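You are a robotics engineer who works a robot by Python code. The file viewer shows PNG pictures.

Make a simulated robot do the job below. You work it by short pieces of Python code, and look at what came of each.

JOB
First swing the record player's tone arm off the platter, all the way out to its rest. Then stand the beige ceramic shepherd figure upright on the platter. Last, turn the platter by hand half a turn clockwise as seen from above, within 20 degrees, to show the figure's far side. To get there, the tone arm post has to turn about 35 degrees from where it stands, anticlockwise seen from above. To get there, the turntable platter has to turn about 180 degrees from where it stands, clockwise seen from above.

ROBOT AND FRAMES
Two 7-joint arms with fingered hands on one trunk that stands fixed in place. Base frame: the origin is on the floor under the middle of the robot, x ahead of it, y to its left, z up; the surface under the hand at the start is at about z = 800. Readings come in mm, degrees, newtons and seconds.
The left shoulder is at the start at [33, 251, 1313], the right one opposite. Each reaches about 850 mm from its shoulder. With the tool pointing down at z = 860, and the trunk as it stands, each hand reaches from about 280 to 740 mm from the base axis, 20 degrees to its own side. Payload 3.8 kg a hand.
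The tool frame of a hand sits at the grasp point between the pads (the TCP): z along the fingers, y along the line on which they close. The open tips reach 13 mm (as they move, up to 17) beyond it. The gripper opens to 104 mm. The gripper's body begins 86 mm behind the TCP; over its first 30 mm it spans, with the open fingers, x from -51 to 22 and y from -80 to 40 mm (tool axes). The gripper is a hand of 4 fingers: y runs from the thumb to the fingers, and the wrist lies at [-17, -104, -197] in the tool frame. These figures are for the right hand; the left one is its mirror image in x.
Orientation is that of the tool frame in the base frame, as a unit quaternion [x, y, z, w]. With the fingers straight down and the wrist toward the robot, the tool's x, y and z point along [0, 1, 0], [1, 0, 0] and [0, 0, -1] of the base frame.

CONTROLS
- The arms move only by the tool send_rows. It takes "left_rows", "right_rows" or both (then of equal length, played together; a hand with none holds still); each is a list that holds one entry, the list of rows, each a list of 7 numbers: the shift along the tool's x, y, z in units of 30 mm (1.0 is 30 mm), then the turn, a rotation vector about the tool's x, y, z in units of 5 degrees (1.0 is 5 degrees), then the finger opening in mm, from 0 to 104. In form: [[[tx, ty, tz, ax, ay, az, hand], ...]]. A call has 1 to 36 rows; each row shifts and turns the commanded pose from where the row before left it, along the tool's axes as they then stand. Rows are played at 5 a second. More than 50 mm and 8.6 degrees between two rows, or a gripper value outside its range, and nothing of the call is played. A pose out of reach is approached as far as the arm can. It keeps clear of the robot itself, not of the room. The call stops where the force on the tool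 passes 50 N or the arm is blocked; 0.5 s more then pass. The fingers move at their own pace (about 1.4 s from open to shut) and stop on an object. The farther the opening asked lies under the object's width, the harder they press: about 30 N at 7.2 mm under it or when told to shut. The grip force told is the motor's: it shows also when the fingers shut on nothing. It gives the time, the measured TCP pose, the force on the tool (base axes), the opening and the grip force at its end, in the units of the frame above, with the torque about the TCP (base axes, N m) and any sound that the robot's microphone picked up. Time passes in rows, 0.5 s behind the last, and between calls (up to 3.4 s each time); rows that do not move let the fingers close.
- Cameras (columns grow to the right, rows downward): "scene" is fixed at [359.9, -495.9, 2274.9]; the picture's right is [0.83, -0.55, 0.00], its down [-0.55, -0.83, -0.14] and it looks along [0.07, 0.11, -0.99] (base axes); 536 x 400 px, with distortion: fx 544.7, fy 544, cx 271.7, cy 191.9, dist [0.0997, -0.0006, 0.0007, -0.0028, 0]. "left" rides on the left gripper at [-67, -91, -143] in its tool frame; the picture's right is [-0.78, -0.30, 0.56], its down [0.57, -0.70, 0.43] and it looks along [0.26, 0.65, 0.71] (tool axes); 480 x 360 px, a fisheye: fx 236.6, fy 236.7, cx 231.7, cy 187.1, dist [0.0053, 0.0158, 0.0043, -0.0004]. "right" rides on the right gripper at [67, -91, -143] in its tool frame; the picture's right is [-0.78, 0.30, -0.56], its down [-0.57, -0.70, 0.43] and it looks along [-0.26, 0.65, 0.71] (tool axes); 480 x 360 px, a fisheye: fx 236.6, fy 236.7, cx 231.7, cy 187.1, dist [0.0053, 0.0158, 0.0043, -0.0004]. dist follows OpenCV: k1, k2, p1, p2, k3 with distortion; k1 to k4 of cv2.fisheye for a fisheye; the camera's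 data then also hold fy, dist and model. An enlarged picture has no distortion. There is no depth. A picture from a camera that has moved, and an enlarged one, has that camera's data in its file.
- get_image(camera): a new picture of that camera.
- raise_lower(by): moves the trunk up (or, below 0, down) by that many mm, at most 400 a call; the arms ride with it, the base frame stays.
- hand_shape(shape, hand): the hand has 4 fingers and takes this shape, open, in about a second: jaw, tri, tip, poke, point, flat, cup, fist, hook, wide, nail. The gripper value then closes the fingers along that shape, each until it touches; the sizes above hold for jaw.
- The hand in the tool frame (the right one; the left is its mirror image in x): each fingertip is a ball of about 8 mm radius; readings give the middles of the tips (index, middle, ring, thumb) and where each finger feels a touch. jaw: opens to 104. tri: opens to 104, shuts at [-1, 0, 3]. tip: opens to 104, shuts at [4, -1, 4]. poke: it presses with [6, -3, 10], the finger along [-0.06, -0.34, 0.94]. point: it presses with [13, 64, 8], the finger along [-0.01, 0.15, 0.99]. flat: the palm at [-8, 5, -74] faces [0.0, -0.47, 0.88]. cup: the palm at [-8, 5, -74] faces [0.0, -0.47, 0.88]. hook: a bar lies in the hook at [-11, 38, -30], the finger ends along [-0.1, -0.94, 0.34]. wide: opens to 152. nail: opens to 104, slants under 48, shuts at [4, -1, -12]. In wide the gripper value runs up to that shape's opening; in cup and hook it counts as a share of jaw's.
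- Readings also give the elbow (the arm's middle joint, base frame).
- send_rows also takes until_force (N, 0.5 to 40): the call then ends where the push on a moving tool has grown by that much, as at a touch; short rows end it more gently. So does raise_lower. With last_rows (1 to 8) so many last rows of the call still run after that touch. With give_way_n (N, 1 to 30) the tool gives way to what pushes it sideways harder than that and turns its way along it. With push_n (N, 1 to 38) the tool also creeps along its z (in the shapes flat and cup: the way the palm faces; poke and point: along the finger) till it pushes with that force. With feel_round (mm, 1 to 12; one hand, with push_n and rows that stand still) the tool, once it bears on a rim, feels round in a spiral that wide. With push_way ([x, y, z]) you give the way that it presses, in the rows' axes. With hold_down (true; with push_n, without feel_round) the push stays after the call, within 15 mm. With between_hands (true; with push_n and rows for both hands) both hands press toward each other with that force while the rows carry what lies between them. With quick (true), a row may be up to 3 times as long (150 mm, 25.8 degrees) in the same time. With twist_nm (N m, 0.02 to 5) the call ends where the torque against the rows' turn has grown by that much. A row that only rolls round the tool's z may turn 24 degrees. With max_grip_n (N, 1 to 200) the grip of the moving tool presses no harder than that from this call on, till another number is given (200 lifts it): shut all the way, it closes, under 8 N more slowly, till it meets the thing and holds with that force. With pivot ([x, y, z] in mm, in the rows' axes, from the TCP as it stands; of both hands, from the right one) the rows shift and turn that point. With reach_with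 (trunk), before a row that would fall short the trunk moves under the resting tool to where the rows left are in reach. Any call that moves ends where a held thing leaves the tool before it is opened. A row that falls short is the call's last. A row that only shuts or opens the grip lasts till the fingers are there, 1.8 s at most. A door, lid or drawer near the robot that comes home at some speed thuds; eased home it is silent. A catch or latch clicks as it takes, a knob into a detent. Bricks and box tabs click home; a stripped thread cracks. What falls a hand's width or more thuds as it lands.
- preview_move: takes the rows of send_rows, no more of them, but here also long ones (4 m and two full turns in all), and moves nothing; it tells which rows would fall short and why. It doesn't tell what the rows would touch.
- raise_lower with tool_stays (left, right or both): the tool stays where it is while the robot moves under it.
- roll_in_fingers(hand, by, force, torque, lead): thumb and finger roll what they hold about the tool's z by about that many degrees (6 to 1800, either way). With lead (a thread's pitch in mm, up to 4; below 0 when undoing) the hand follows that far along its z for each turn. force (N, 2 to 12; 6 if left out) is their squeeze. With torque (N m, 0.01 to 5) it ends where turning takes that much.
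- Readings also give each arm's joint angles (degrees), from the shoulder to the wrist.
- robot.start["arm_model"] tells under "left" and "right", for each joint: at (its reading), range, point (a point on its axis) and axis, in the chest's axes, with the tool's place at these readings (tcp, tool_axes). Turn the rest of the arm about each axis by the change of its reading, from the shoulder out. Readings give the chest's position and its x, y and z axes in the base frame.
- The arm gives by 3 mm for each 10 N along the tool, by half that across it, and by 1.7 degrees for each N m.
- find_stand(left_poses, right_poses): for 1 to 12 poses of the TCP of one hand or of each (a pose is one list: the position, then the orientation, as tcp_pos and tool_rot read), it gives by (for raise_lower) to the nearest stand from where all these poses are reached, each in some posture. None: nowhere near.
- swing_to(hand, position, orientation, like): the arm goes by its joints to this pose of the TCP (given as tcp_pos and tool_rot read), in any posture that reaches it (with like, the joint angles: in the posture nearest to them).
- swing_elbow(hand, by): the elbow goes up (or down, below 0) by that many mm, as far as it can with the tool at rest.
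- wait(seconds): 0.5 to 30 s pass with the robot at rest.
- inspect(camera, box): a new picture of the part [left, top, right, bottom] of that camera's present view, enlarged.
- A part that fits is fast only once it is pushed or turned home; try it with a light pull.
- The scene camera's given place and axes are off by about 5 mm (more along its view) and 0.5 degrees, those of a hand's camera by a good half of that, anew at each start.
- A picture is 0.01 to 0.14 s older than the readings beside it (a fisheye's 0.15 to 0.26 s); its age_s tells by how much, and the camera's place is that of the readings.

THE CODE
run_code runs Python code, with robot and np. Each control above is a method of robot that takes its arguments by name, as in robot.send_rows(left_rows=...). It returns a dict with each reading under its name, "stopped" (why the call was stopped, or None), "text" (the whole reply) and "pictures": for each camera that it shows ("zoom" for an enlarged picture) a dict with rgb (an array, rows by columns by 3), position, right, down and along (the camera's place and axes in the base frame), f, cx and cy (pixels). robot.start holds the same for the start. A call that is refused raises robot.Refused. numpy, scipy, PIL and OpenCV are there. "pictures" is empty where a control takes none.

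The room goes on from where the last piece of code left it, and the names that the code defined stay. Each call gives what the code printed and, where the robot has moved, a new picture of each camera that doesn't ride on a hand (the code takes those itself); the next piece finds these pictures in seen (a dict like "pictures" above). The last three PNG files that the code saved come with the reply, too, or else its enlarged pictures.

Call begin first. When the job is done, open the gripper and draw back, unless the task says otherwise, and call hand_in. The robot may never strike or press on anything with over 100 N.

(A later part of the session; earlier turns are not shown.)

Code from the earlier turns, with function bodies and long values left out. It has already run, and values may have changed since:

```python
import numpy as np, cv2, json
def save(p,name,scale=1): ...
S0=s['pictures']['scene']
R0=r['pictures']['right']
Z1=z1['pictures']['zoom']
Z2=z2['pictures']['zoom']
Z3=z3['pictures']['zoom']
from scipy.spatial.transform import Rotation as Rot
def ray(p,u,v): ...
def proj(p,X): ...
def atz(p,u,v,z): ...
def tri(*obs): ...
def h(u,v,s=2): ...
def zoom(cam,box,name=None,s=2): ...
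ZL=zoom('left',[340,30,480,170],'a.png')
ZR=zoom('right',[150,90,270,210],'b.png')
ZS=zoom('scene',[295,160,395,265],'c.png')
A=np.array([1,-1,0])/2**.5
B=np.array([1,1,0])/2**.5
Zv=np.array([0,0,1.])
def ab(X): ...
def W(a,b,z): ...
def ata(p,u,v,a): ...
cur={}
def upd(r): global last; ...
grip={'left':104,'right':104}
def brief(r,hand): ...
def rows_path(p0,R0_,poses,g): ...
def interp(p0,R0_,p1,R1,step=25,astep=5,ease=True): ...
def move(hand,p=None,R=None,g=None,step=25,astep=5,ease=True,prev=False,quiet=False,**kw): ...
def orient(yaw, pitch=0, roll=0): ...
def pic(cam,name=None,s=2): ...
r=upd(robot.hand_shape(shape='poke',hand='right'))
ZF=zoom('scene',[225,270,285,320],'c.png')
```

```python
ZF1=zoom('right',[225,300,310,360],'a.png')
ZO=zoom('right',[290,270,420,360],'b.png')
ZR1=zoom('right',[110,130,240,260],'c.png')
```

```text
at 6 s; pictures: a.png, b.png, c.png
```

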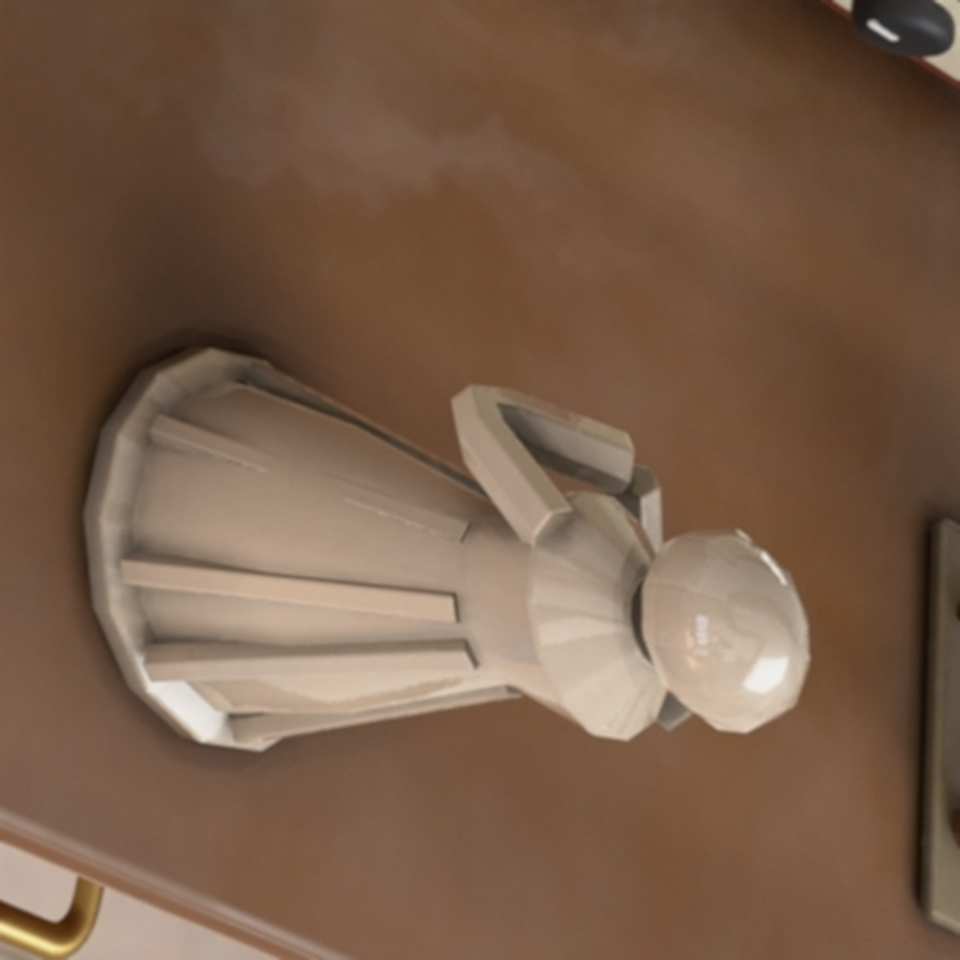

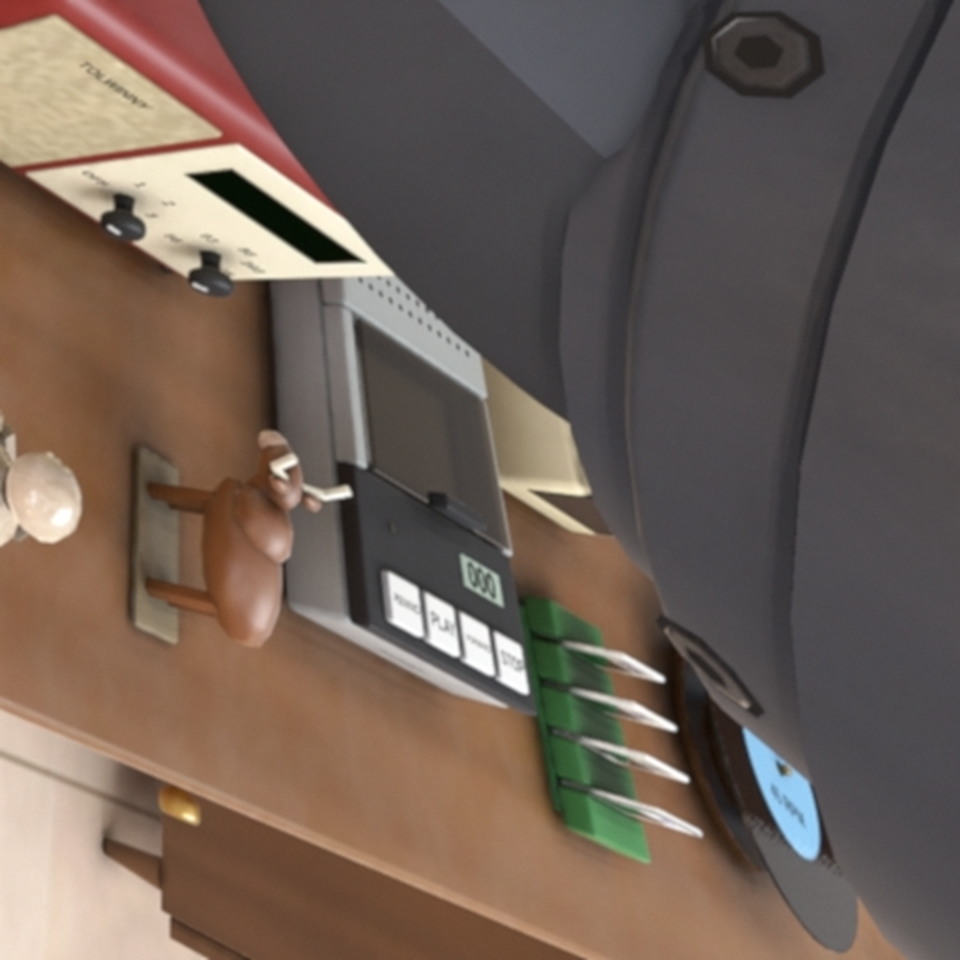

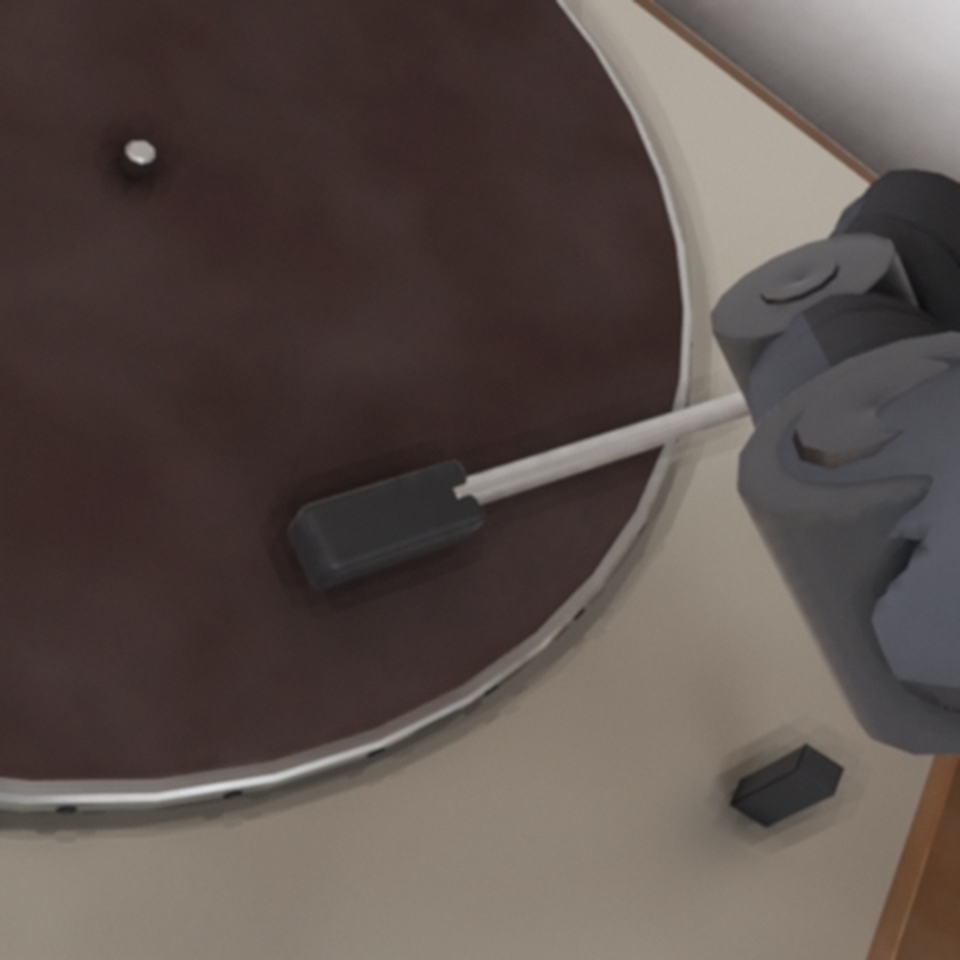

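```python
def T(name,*o):
    X,e=tri(*o); print(name,X,'ab',ab(X),e); return X
T('spindle',(ZR,*h(356,189)),(ZR1,*h(140,151)))
T('spindle3',(ZR,*h(356,189)),(ZR1,*h(140,151)),(ZL,*h(261,791)))
T('tubehead',(ZR,*h(363,422)),(ZR1,*h(457,490)))
T('resttop',(ZR,*h(455,782)),(ZR1,*h(820,772)))
T('fighead',(Z3,*h(672,414)),(ZF1,*h(727,631)))
T('fighead s',(Z3,*h(672,414)),(ZF1,*h(727,631)),(ZF,*h(472,398)))
r=move('right',W(690,175,1000),orient(-45))
R2=pic('right','r.png'); L2=pic('left')
ZL2=zoom('left',[360,40,480,160],'a.png')
ZR2=zoom('right',[170,130,310,270],'b.png')
```

```text
spindle [ 680.8 -349.7  910.4] ab [728.7 234.1 910.4] [0.7, 0.7]
spindle3 [ 679.4 -349.7  909.9] ab [727.7 233.1 909.9] [1.9, 1.1, 2.7]
tubehead [ 582.4 -393.2  926.8] ab [689.9 133.8 926.8] [0.5, 0.5]
resttop [ 500.8 -465.1  922. ] ab [683.   25.2 922. ] [0.9, 0.9]
fighead [ 287.1 -517.   942.3] ab [ 568.6 -162.6  942.3] [1.3, 1.3]
fighead s [ 284.5 -521.7  937.2] ab [ 570.1 -167.7  937.2] [4.6, 1.8, 4.3]
t 8.1 stop None pos [596.6, -363.5, 1010.2] ab [ 678.9  164.8 1010.2] rot [0.924, 0.382, 0.0, -0.001] F [0.9, -0.3, 0.6] T [-0.01, 0.01, -0.02] w 0.0 gf 0.0 J [-65.7, 146.8, 32.9, 88.3, 68.5, -53.2, 111.7] elb [299.3, -411.4, 1394.4]
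    right hand out of reach, approached as far as the arm can: row 9 (row 9: joint 1, 2 at its end (1 is at the shoulder); short by 5.0 mm and 0.0 degrees)
at 8 s; pictures: scene, r.png, a.png, b.png
```

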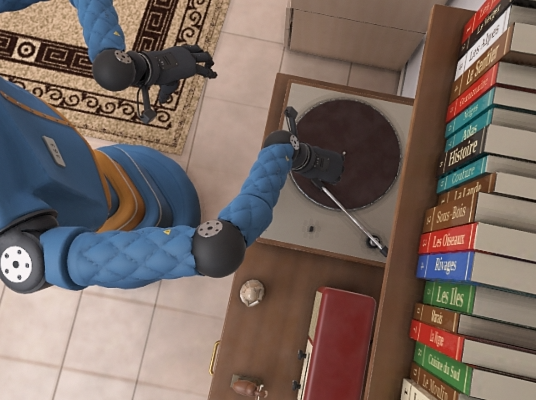

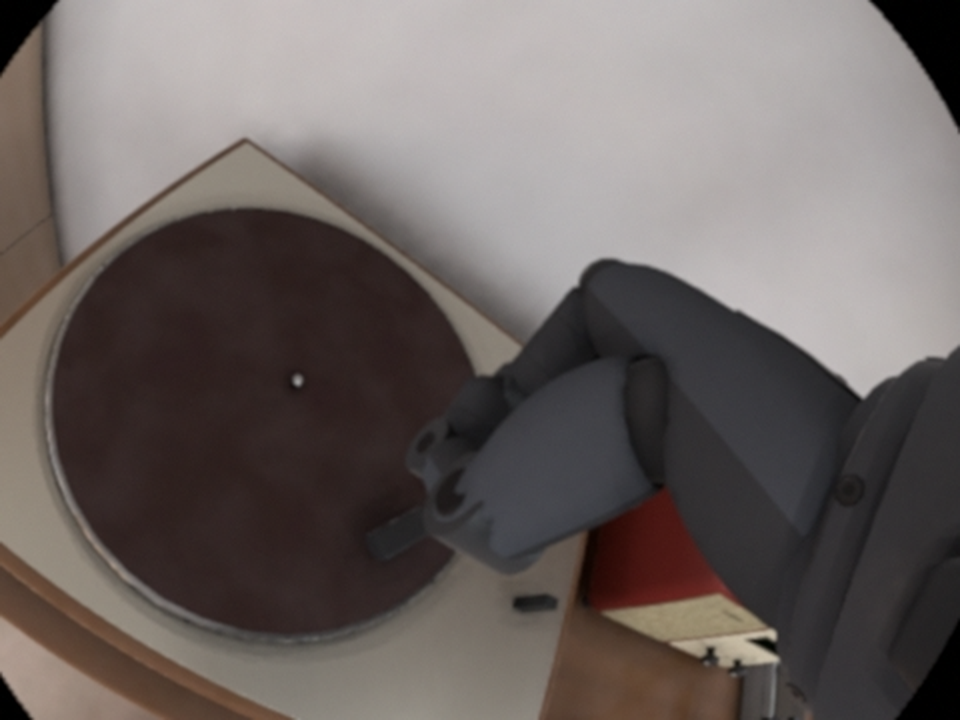

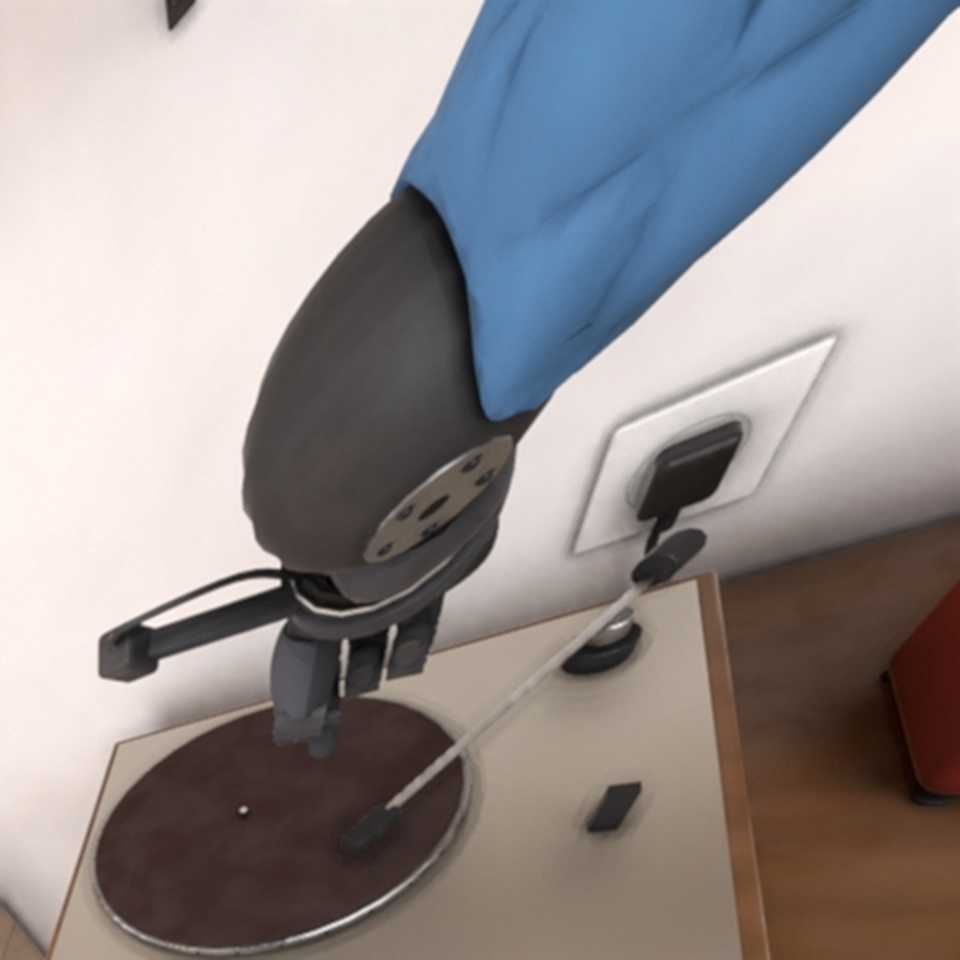

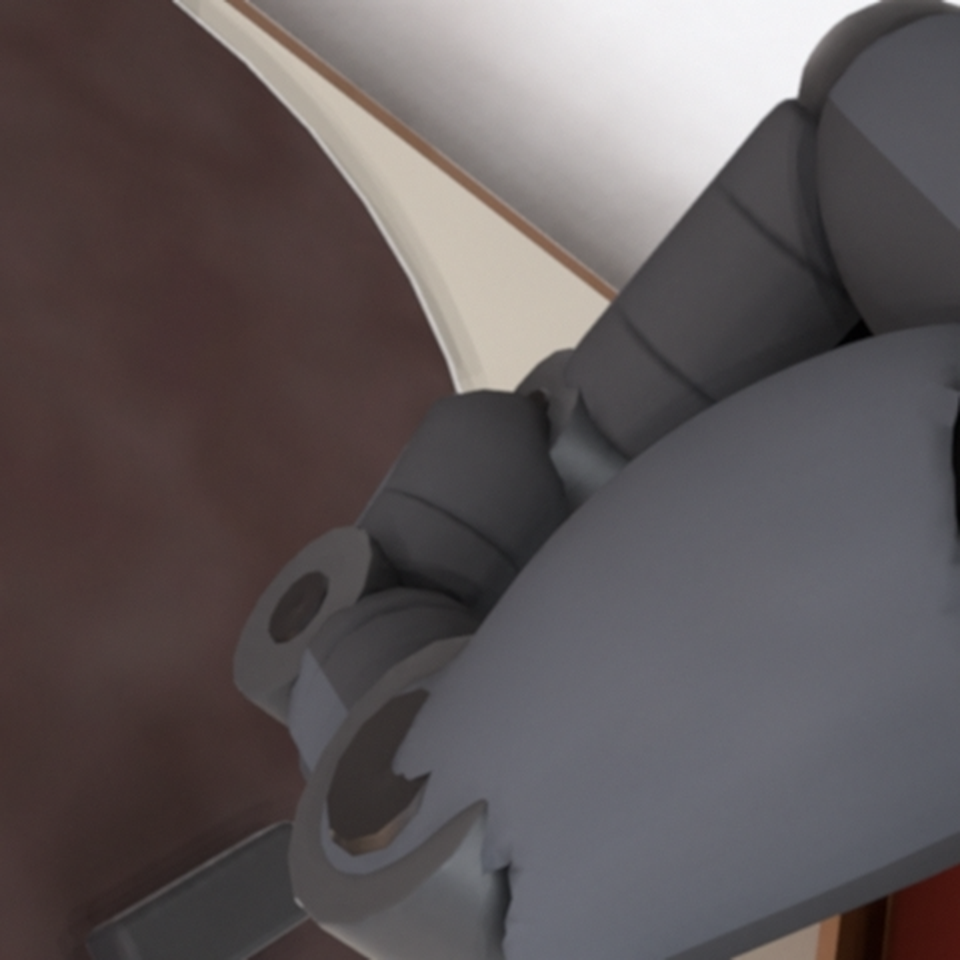

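```python
print(last['right_fingertips'],last['right_shape'],last['chest position'],last['chest axes'])
from scipy.optimize import least_squares
AM=robot.start['arm_model']
def fk(hand,q,chest=None,full=False):
    m=AM[hand]; Rm=np.eye(3); t=np.zeros(3); pts=[]
    for i in range(7):
        P=np.array(m['point'][i]); ax=np.array(m['axis'][i]); ax=ax/np.linalg.norm(ax)
        pts.append(Rm@P+t)
        Ri=Rot.from_rotvec(ax*np.radians(q[i]-m['at'][i])).as_matrix()
        t=Rm@(P-Ri@P)+t; Rm=Rm@Ri
    p=Rm@np.array(m['tcp'])+t; Rt=Rm@np.array(m['tool_axes']).T
    cp=np.array(last['chest position']) if chest is None else np.array(chest); C=np.array(last['chest axes']).T
    if full: return C@p+cp,Rot.from_matrix(C@Rt),[C@x+cp for x in pts]
    return C@p+cp,Rot.from_matrix(C@Rt)
p_,R_=fk('right',last['right_joint angles']); print(p_,R_.as_quat(),last['right_tcp_pos'])
def ik(hand,p,R,q0,chest=None,wq=0.02):
    rg=np.array(AM[hand]['range']); q0=np.clip(q0,rg[:,0]+1,rg[:,1]-1)
    def f(q):
        a,b=fk(hand,q,chest); return np.r_[a-p,np.degrees((b*R.inv()).as_rotvec())*3,wq*(q-q0)]
    s_=least_squares(f,q0,bounds=(rg[:,0],rg[:,1]),max_nfev=60)
    return s_.x,np.linalg.norm(s_.fun[:6])
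def sols(hand,p,R,n=25,chest=None):
    rg=np.array(AM[hand]['range']); out=[]; rs=np.random.RandomState(0)
    for i in range(n):
        q,e=ik(hand,np.array(p,float),R,rs.uniform(rg[:,0],rg[:,1]),chest)
        if e<2:
            mg=np.min(np.minimum(q-rg[:,0],rg[:,1]-q)); out.append((mg,q,fk(hand,q,chest,True)[2][3]))
    out.sort(key=lambda x:-x[0])
    for mg,q,e in out[:10]: print(round(mg),q.round(),e.round())
    return out
o=sols('right',W(690,175,930),orient(-45))
print();o=sols('right',W(569,-163,930),orient(-60))
```

```text
[[5.5, -13.2, -3.0], [-11.3, -3.0, -45.5], [-29.4, -7.0, -53.7], [18.0, 0.3, -33.9]] poke [16.4, -1.0, 1311.5] [[0.9993, 0.0, -0.0382], [0.0, 1.0, 0.0011], [0.0382, -0.0011, 0.9993]]
[ 592.45408309 -361.12979422 1012.81015526] [9.24088233e-01 3.82177330e-01 1.11452062e-03 4.30280644e-04] [596.6, -363.5, 1010.2]
47 [ 76.  41. -99.  75.  43. -68.  96.] [ 285. -440. 1237.]
35 [ 50.  35. -51.  75.  20. -80.  75.] [ 251. -418. 1140.]
33 [ 45.  32. -42.  75.  14. -82.  70.] [ 245. -404. 1121.]
33 [ 36.  11.  -6.  75. -14. -82.  45.] [ 234. -309. 1064.]
33 [ 36.  10.  -4.  75. -15. -81.  44.] [ 234. -303. 1063.]
32 [ 37.  16. -13.  75.  -8. -83.  51.] [ 234. -332. 1071.]
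31 [ 35.   8.  -1.  75. -18. -81.  42.] [ 234. -293. 1061.]
27 [  77.   41.  -99.   75. -137.   68.  -84.] [ 285. -440. 1237.]
19 [  93.   36. -128.   75. -123.   57.  -73.] [ 309. -419. 1296.]
17 [  38.   -6.   18.   75.  147.   74. -152.] [ 243. -226. 1066.]

15 [ 33.  96. -76. 129.  23. -68. 124.] [  37. -573. 1319.]
15 [ 20.  96. -64. 129.  23. -67. 125.] [  43. -573. 1324.]
15 [  0.  -6.  46. 129. -10. -87.  10.] [  44. -238.  988.]
15 [ -4.  -2.  43. 129.  -8. -88.  15.] [  23. -259.  988.]
15 [ -1.  -5.  46. 129. -10. -87.  11.] [  39. -242.  988.]
14 [  3.  -9.  49. 129. -12. -86.   5.] [  60. -223.  990.]
9 [ 100.   -0.  138.  129.  -12.  -50. -109.] [ 356. -267. 1333.]
6 [  47.   96.  -89.  129. -158.   69.  -58.] [  32. -573. 1314.]
6 [  67.   96. -108.  129. -158.   69.  -60.] [  25. -573. 1306.]
5 [ 78. -18. 118. 129. 159.  59. 106.] [ 335. -176. 1220.]
at 8 s; pictures: none, as the robot has not moved
```

```python
r=move('right',W(590,110,1150),orient(-45),g=0)
print(r['right_fingertips'])
q,e=ik('right',W(590,110,1150),orient(-45),np.array([76,50,-99,100,43,-68,96.])); print(q.round(),e)
r=upd(robot.swing_to(hand='right',position=[float(x) for x in W(590,110,1150)],orientation=[float(x) for x in orient(-45).as_quat()],like=[float(x) for x in q])); brief(r,'right'); print(r['right_fingertips'])
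```

```text
t 10.8 stop None pos [496.3, -340.3, 1150.6] ab [ 591.6  110.3 1150.6] rot [0.924, 0.382, 0.001, 0.0] F [-0.6, -0.3, 0.8] T [-0.01, -0.03, -0.01] w 0.0 gf 0.0 J [-40.7, 134.1, 36.4, 117.0, 73.9, -72.6, 110.7] elb [210.3, -467.5, 1470.3]
[[5.8, -11.9, -2.0], [-11.3, -3.0, -45.5], [-29.4, -7.0, -53.7], [18.0, 0.3, -33.9]]
[  97.   59.  -89.  116.   58. -100.   98.] 0.005084436792995907
t 16.6 stop None pos [495.0, -340.4, 1149.3] ab [ 590.7  109.3 1149.3] rot [0.924, 0.383, -0.001, 0.001] F [-0.3, -0.1, 0.2] T [-0.01, 0.0, -0.03] w 0.0 gf 0.1 J [99.4, 59.0, -93.3, 116.9, 58.3, -98.5, 99.6] elb [222.0, -512.2, 1342.4]
[[5.8, -11.9, -2.0], [-11.3, -3.0, -45.5], [-29.4, -7.0, -53.7], [18.0, 0.3, -33.9]]
at 17 s; pictures: scene
```

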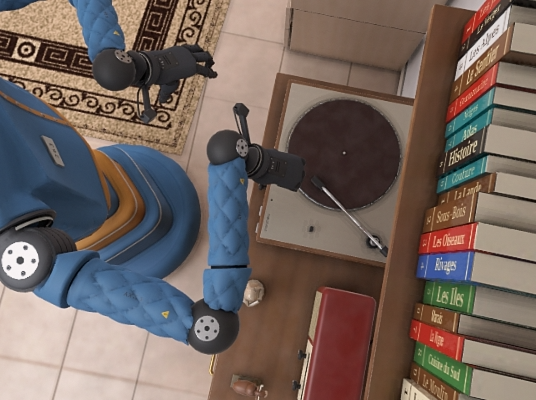

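```python
print('wardrobe',ab(atz(S0,*h(575,95),0)),ab(atz(S0,*h(800,140),0)))
r=move('left',(450,-20,920),orient(-15),prev=True)
if 'every row' in r['text']:
    r=move('left',(450,-20,920),orient(-15))
r=move('right',W(690,175,1000),orient(-45))
L3=pic('left','l.png'); R3=pic('right','r.png')
print(r['right_fingertips'])
```

```text
wardrobe [481.1 845.7   0. ] [976.5 842.3   0. ]
every row is in reach
left fingertips at the last pose, as now bent (base frame): [[504.0, -47.0, 917.0], [511.0, -25.0, 916.0], [518.0, -2.0, 920.0], [393.0, -5.0, 919.0]]
t 20.6 stop None pos [449.5, -20.9, 920.4] ab [332.6 303.1 920.4] rot [0.792, 0.61, 0.002, 0.003] F [0.3, -0.1, 0.3] T [0.0, 0.0, -0.01] w 103.7 gf 0.0 J [64.7, 17.0, -95.7, 101.9, 24.1, -74.2, 81.1] elb [314.4, 317.1, 1167.8]
t 23.4 stop None pos [611.9, -361.6, 1000.4] ab [ 688.4  177.  1000.4] rot [0.924, 0.383, -0.001, 0.0] F [-0.3, 0.5, 0.1] T [-0.01, 0.01, -0.04] w 0.0 gf 0.0 J [83.0, 44.4, -97.6, 82.0, 47.1, -74.6, 93.8] elb [281.0, -455.2, 1278.0]
[[5.8, -11.9, -2.0], [-11.3, -3.0, -45.5], [-29.4, -7.0, -53.7], [18.0, 0.3, -33.9]]
at 23 s; pictures: scene, l.png, r.png
```

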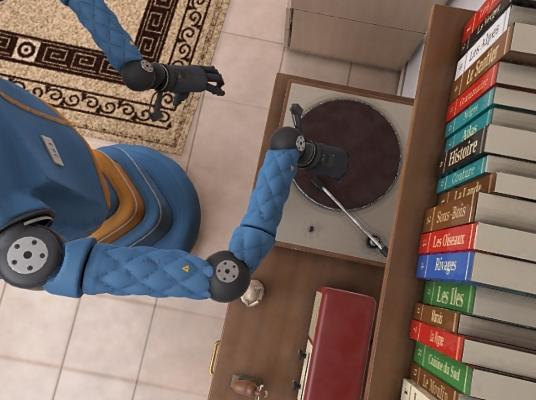

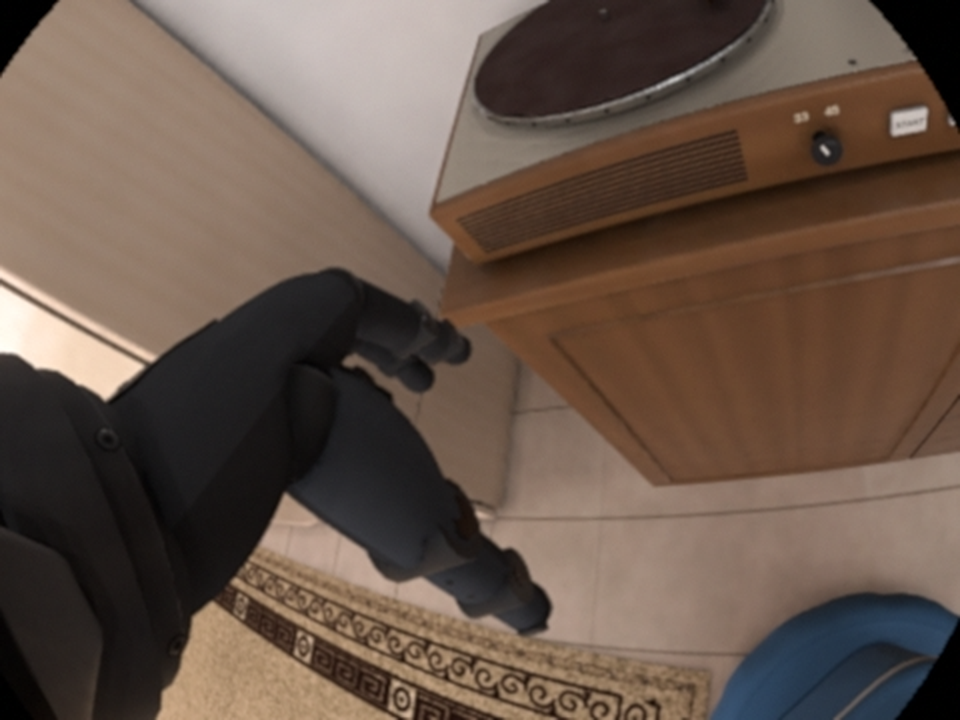

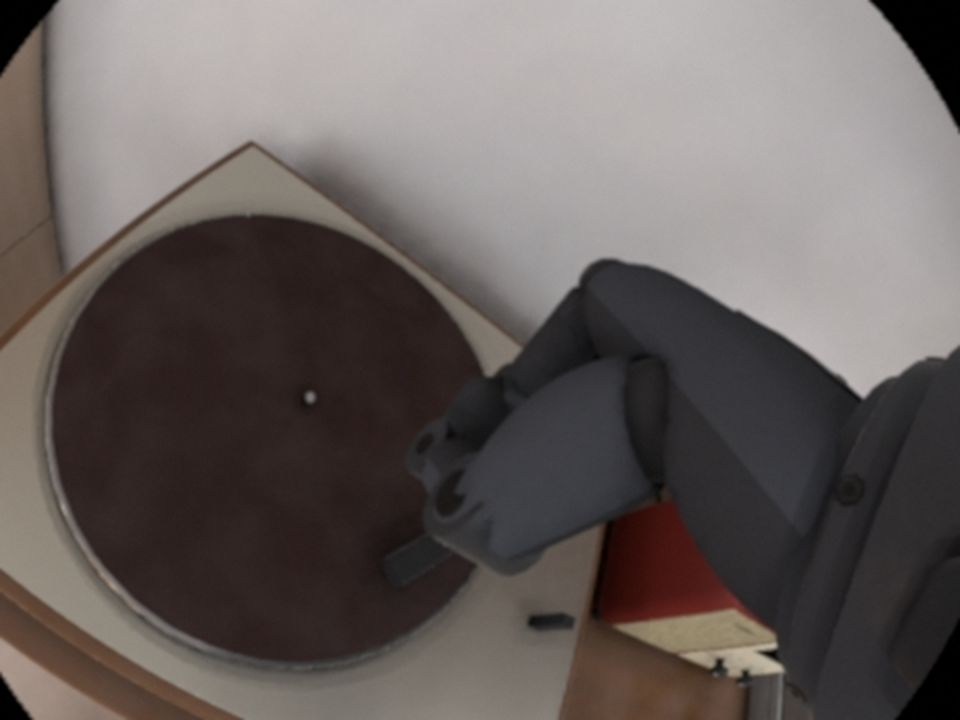

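```python
r=move('left',(500,-35,940),orient(-20,35),prev=True)
if 'every row' in r['text']:
    r=move('left',(500,-35,940),orient(-20,35))
L3=pic('left','l.png')
def zoomat(cam,X,half,name=None,s=2):
    p=pic(cam); u,v=proj(p,X)[0]; H,Wd=p['rgb'].shape[:2]
    return zoom(cam,[max(0,u-half),max(0,v-half),min(Wd,u+half),min(H,v+half)],name,s)
ZL3=zoomat('left',W(690,140,950),50,'a.png')
```

```text
every row is in reach
left fingertips at the last pose, as now bent (base frame): [[544.0, -64.0, 971.0], [553.0, -42.0, 971.0], [560.0, -19.0, 974.0], [456.0, -18.0, 905.0]]
t 26.1 stop None pos [500.8, -35.2, 940.0] ab [379.  329.2 940. ] rot [0.782, 0.547, 0.17, 0.245] F [0.0, -0.2, -0.2] T [-0.01, 0.01, 0.03] w 103.7 gf 0.0 J [57.4, 19.8, -101.3, 100.1, -23.5, -65.4, 98.1] elb [289.2, 334.7, 1135.7]
at 26 s; pictures: scene, l.png, a.png
```

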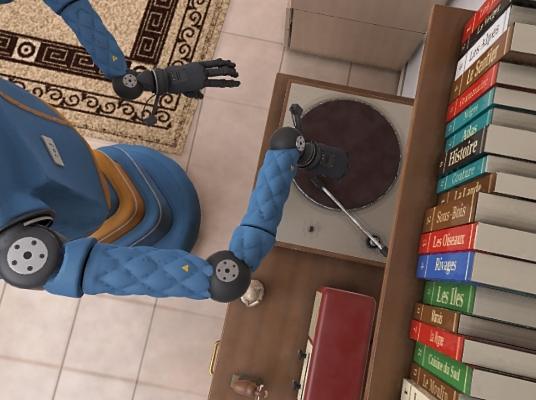

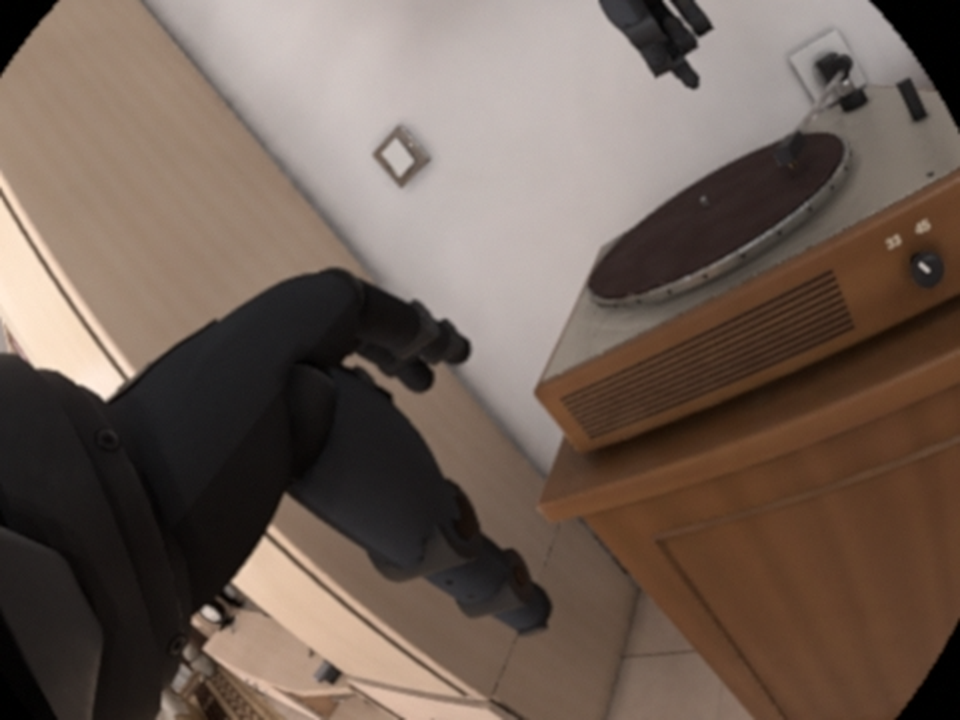

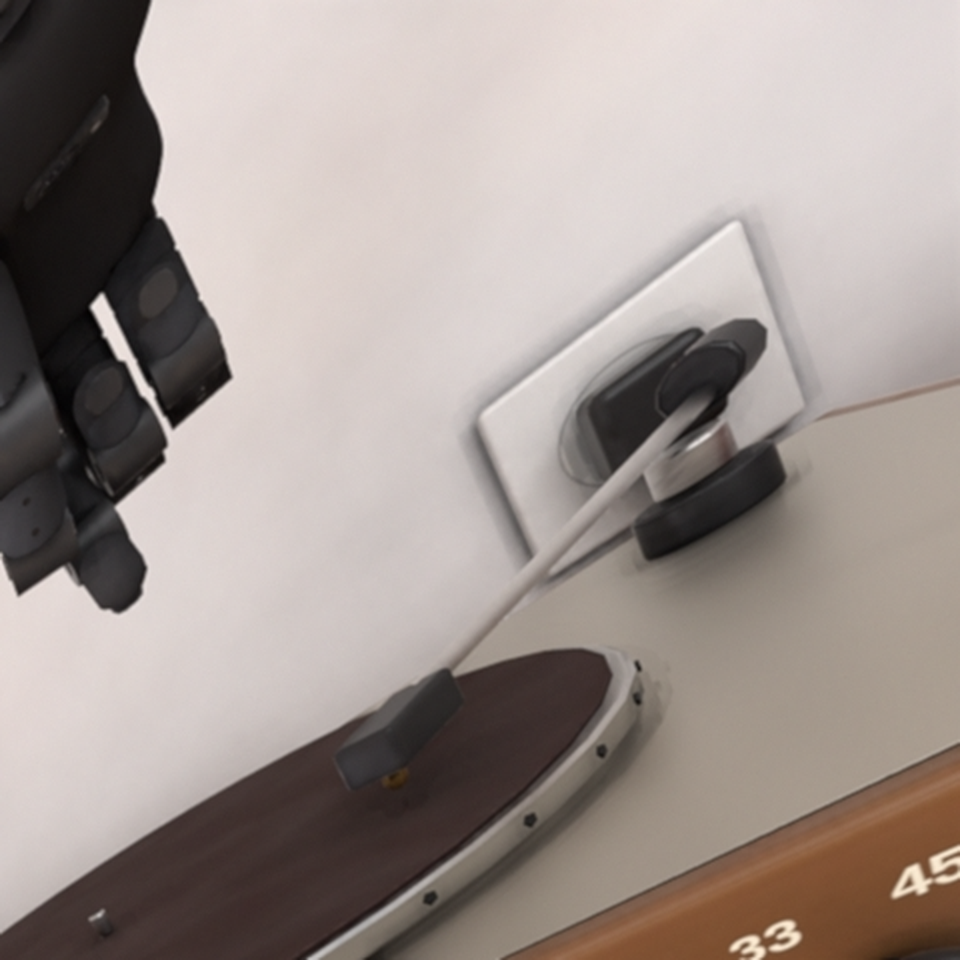

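```python
def tips(hand): return cur[hand]['p']+cur[hand]['R'].apply(np.array(last[hand+'_fingertips']))
print(ab(tips('right')[0]), proj(ZL3,tips('right')[0])*2)
T('spindle top',(ZR,*h(356,189)),(ZR1,*h(140,151)),(ZL3,*h(97,914)),(R3,*h(310,397)))
T('spindle top R',(ZR,*h(356,189)),(ZR1,*h(140,151)),(R3,*h(310,397)))
def nearv(p,u,v,xy):
    o,d=ray(p,u,v); t=((np.array(xy[:2])-o[:2])@d[:2])/(d[:2]@d[:2]); return o+t*d
sp=W(728.5,234,0)
print('spindle top/base',ab(nearv(ZL3,*h(97,914),sp)),ab(nearv(ZL3,*h(105,934),sp)))
print('finger',ab(nearv(ZL3,*h(112,574),tips('right')[0])))
hd=T('head front-right top corner',(ZR,*h(240,392)),(ZR1,*h(331,566)),(ZL3,*h(382,735)))
print('head top/bot',ab(nearv(ZL3,*h(382,735),hd)),ab(nearv(ZL3,*h(397,765),hd)))
hd2=T('head front-left top corner',(ZR,*h(267,349)),(ZR1,*h(304,511)),(ZL3,*h(336,759)))
T('pivot',(ZS,*h(759,614)),(ZL3,*h(684,432)))
T('pivot L',(ZL,*h(620,600)),(ZL3,*h(684,432)))
for n,uv in dict(spindle=(Z1,570,333),).items(): print(ab(atz(uv[0],*h(*uv[1:]),910)))
print('scene pivot',ab(atz(ZS,*h(759,614),922)),'tubehead',ab(atz(ZS,*h(368,205),927)),'rest',ab(atz(ZS,*h(286,516),920)),'headtip',ab(atz(ZS,*h(298,136),927)))
# platter mat edge in R3
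pts=[(54,430),(75,318),(150,238),(250,216),(350,238),(440,305),(483,370),(440,592),(360,648),(280,662),(180,632),(100,555)]
for z in (896,900,904):
    P=np.array([ab(atz(R3,*h(*uv),z)) for uv in pts])[:,:2]
    s_=least_squares(lambda c:np.linalg.norm(P-c[:2],axis=1)-c[2],[728,234,140]); print(z,s_.x.round(1),np.abs(s_.fun).max().round(1))
```

```text
[ 676.3  182.4 1002.3] [[115.98810305 574.17755855]]
spindle top [ 684.9 -351.2  904.5] ab [732.6 236.  904.5] [2.9, 0.7, 2.9, 0.8]
spindle top R [ 683.4 -350.   908.1] ab [730.7 235.7 908.1] [0.7, 1.5, 0.9]
spindle top/base [728.5 233.7 903.3] [728.4 234.8 894.5]
finger [ 676.3  183.3 1003.3]
head front-right top corner [ 572.1 -363.2  918.4] ab [661.4 147.7 918.4] [0.7, 1.3, 0.9]
head top/bot [661.5 148.6 918.4] [661.5 148.6 908.3]
head front-left top corner [ 586.1 -361.4  919.5] ab [670.  158.9 919.5] [2.9, 1.5, 1.7]
pivot [ 611.6 -582.8  913. ] ab [844.6  20.4 913. ] [4.2, 4.2]
pivot L [ 616.7 -581.8  913.5] ab [847.5  24.7 913.5] [0.9, 0.9]
[727.9 223.3 910. ]
scene pivot [841.6  15.6 922. ] tubehead [689.8 122.3 927. ] rest [683.3  16.1 920. ] headtip [662.6 140.4 927. ]
896 [733.4 238.2 144. ] 4.2
900 [731.3 238.3 141.7] 4.2
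904 [729.1 238.4 139.4] 4.1
at 26 s; pictures: none, as the robot has not moved
```

```python
PV=np.array([847,24.5]); RA=205
TIP=np.array([5.8,-11.9,-2.0])
def arcpt(th,z=914,r=RA): return W(PV[0]-r*np.cos(np.radians(th)),PV[1]+r*np.sin(np.radians(th)),z)
Q=orient(-45)
def tcp_for(X,Q): return X-Q.apply(TIP)
r=move('right',tcp_for(arcpt(44,950),Q),Q,step=15)
r=move('right',tcp_for(arcpt(44,915),Q),Q,step=5,until_force=3)
print(ab(tips('right')[0]))
ZL4=zoomat('left',W(690,150,920),40,'a.png'); print(proj(ZL4,tips('right')[0])*2)
R4=pic('right','r.png')
```

```text
t 27.5 stop None pos [617.9, -389.6, 948.2] ab [712.4 161.4 948.2] rot [0.923, 0.384, 0.002, -0.004] F [-0.2, 0.7, -0.6] T [0.0, 0.0, 0.0] w 0.0 gf 0.0 J [78.5, 43.9, -99.5, 74.8, 45.4, -65.9, 93.3] elb [276.7, -453.3, 1254.0]
t 30.2 stop None pos [617.3, -389.4, 914.2] ab [711.8 161.1 914.2] rot [0.923, 0.384, 0.0, 0.002] F [0.4, 0.2, -0.1] T [-0.03, -0.01, -0.03] w 0.0 gf 0.0 J [74.7, 41.4, -99.7, 70.5, 42.8, -63.0, 94.9] elb [279.8, -445.1, 1234.5]
[699.9 166.9 916.1]
[[296.98523076 634.19409485]]
at 30 s; pictures: scene, a.png, r.png
```

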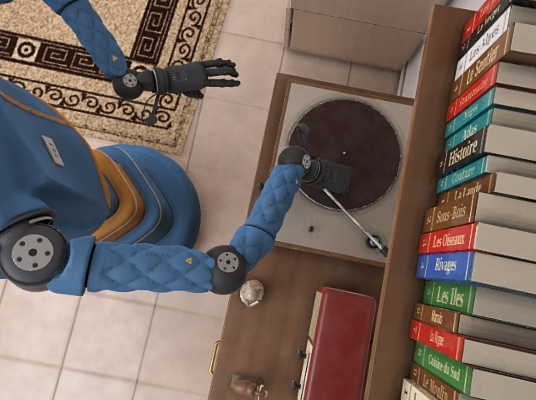

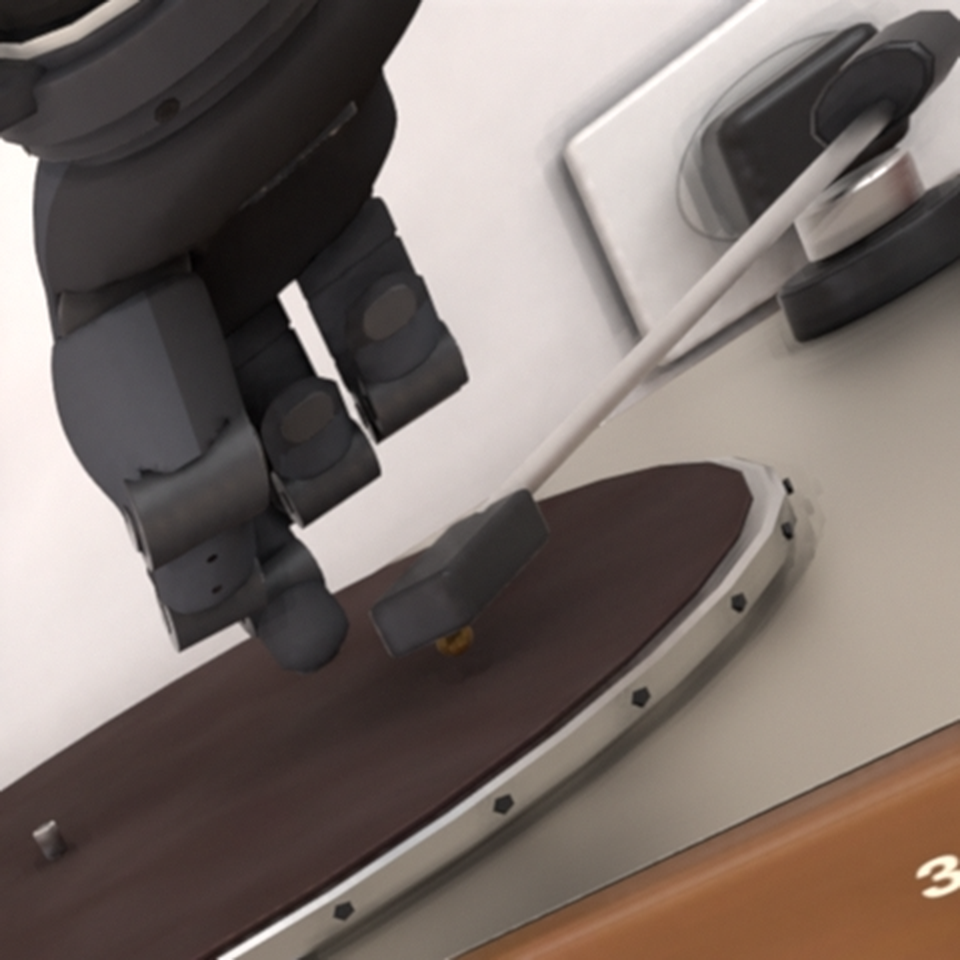

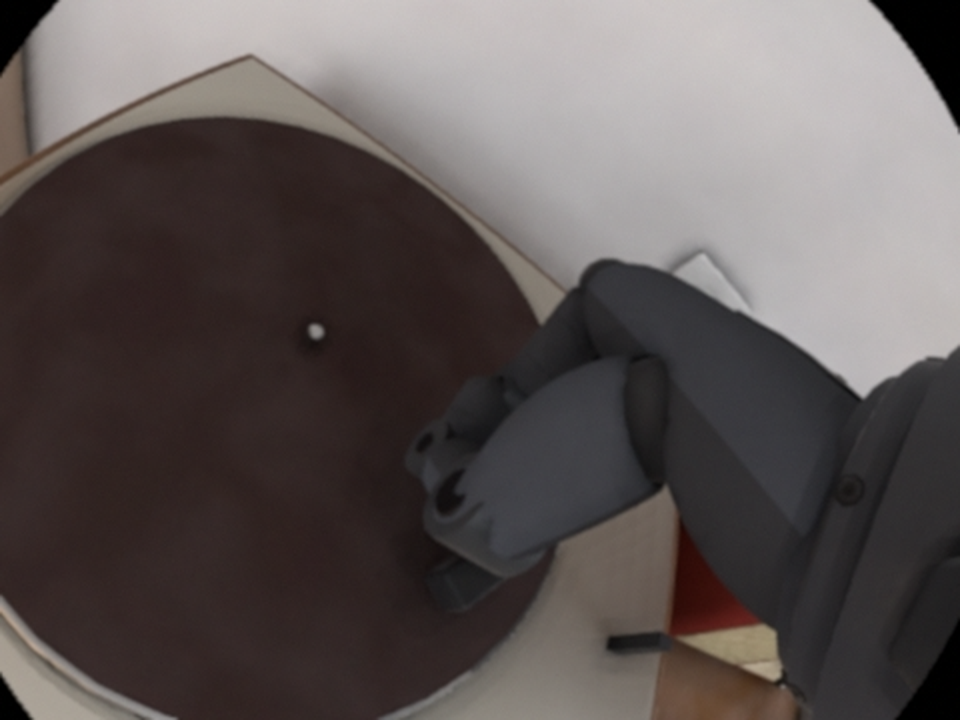

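```python
def path(hand,poses,g=None,**kw):
    if g is None: g=grip[hand]
    c=cur[hand]; rows=rows_path(c['p'],c['R'],poses,g)
    assert len(rows)<=36
    r=upd(robot.send_rows(**{hand+'_rows':[rows]},**kw)); brief(r,hand); return r
r=path('right',[(tcp_for(arcpt(t,913.5),Q),Q) for t in np.linspace(43.5,26,24)],until_force=4)
print(ab(tips('right')[0]))
ZL5=zoomat('left',W(680,90,920),40,'a.png')
ZS5=zoom('scene',[280,160,395,265],'c.png')
```

```text
t 35.3 stop None pos [553.3, -399.8, 910.9] ab [673.9 108.5 910.9] rot [0.926, 0.378, 0.0, 0.001] F [1.1, -0.9, 0.4] T [0.0, 0.01, 0.0] w 0.0 gf 0.0 J [74.2, 51.7, -101.8, 88.2, 37.8, -67.3, 103.3] elb [241.7, -486.1, 1244.3]
[662.1 114.5 912.9]
at 35 s; pictures: scene, a.png, c.png
```

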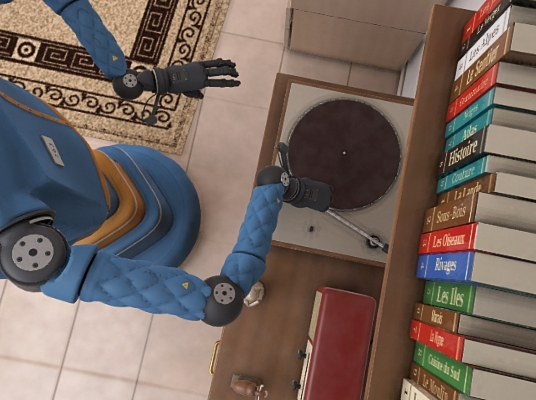

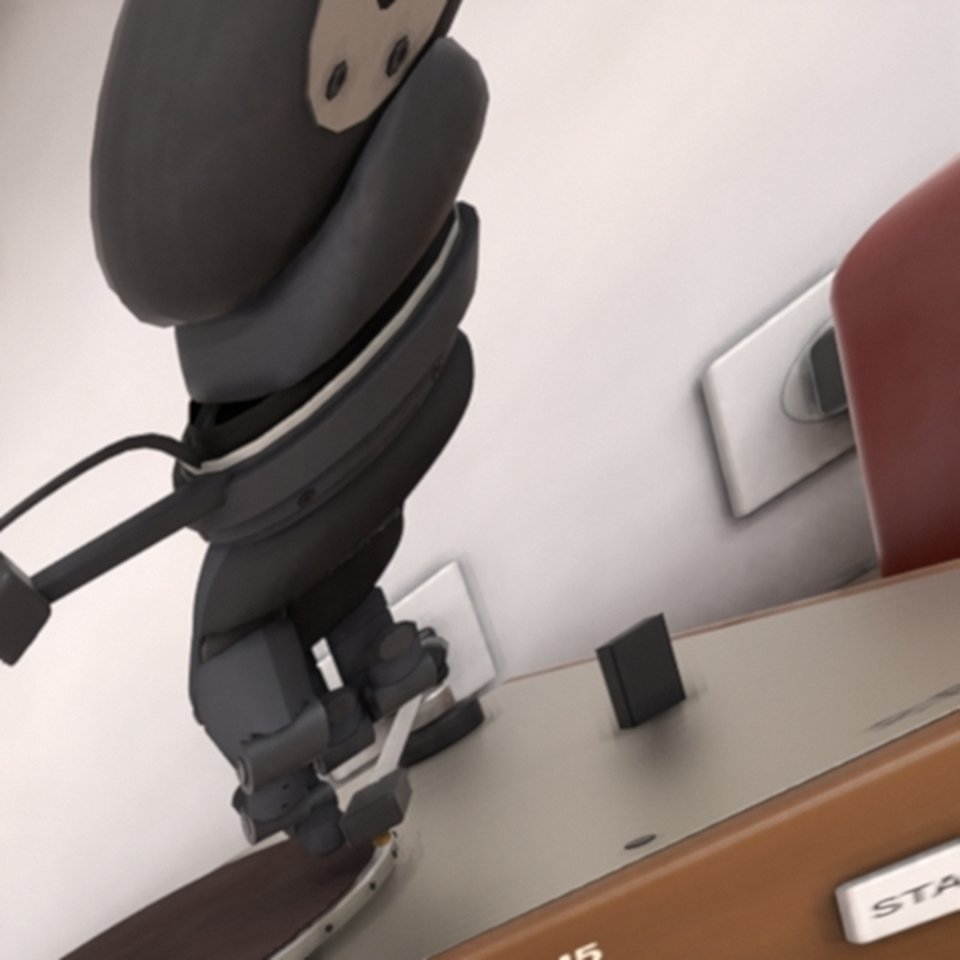

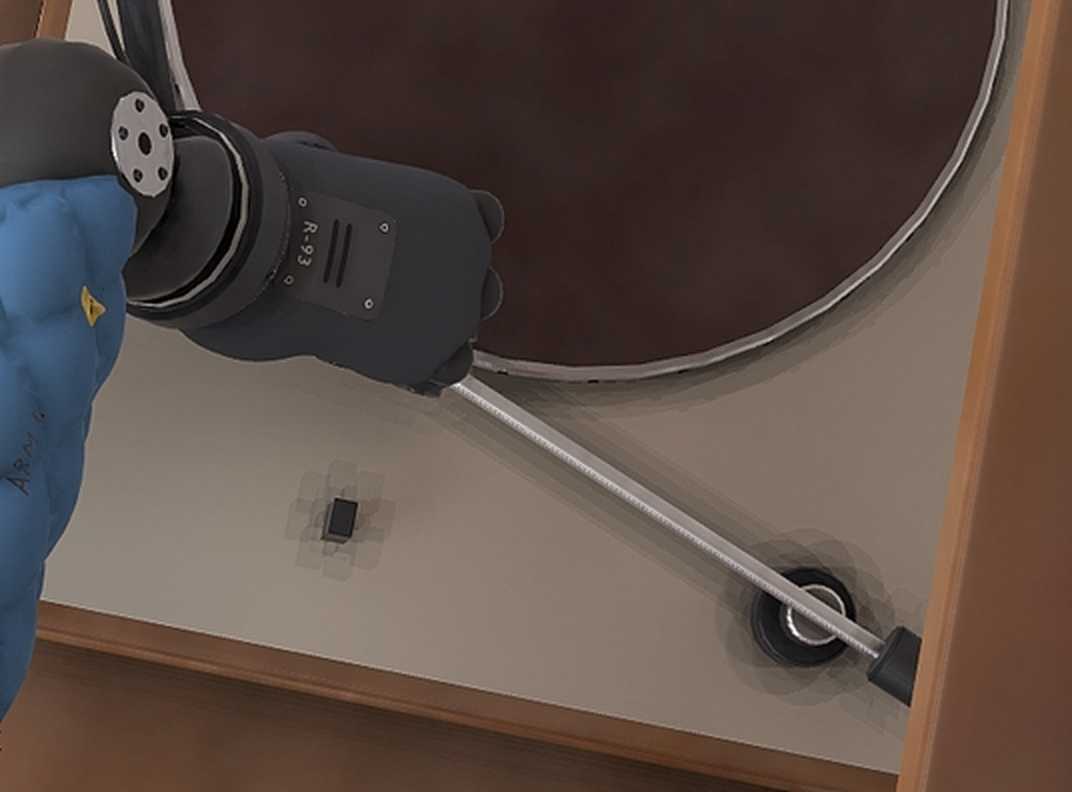

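```python
r=path('right',[(tcp_for(arcpt(t,913.5),Q),Q) for t in np.linspace(25.3,8,24)],until_force=4)
print(ab(tips('right')[0]))
ZL5=zoomat('left',W(680,40,920),30,'a.png')
ZS5=zoom('scene',[280,180,395,275],'c.png')
```

```text
t 40.5 stop None pos [497.4, -430.8, 912.0] ab [656.3  47.1 912. ] rot [0.924, 0.383, 0.001, 0.001] F [1.2, -0.6, -0.4] T [0.01, -0.02, -0.01] w 0.0 gf 0.1 J [73.3, 62.2, -103.6, 100.0, 33.7, -66.8, 105.9] elb [195.2, -521.1, 1254.5]
[644.4  52.9 914. ]
at 41 s; pictures: scene, a.png, c.png
```

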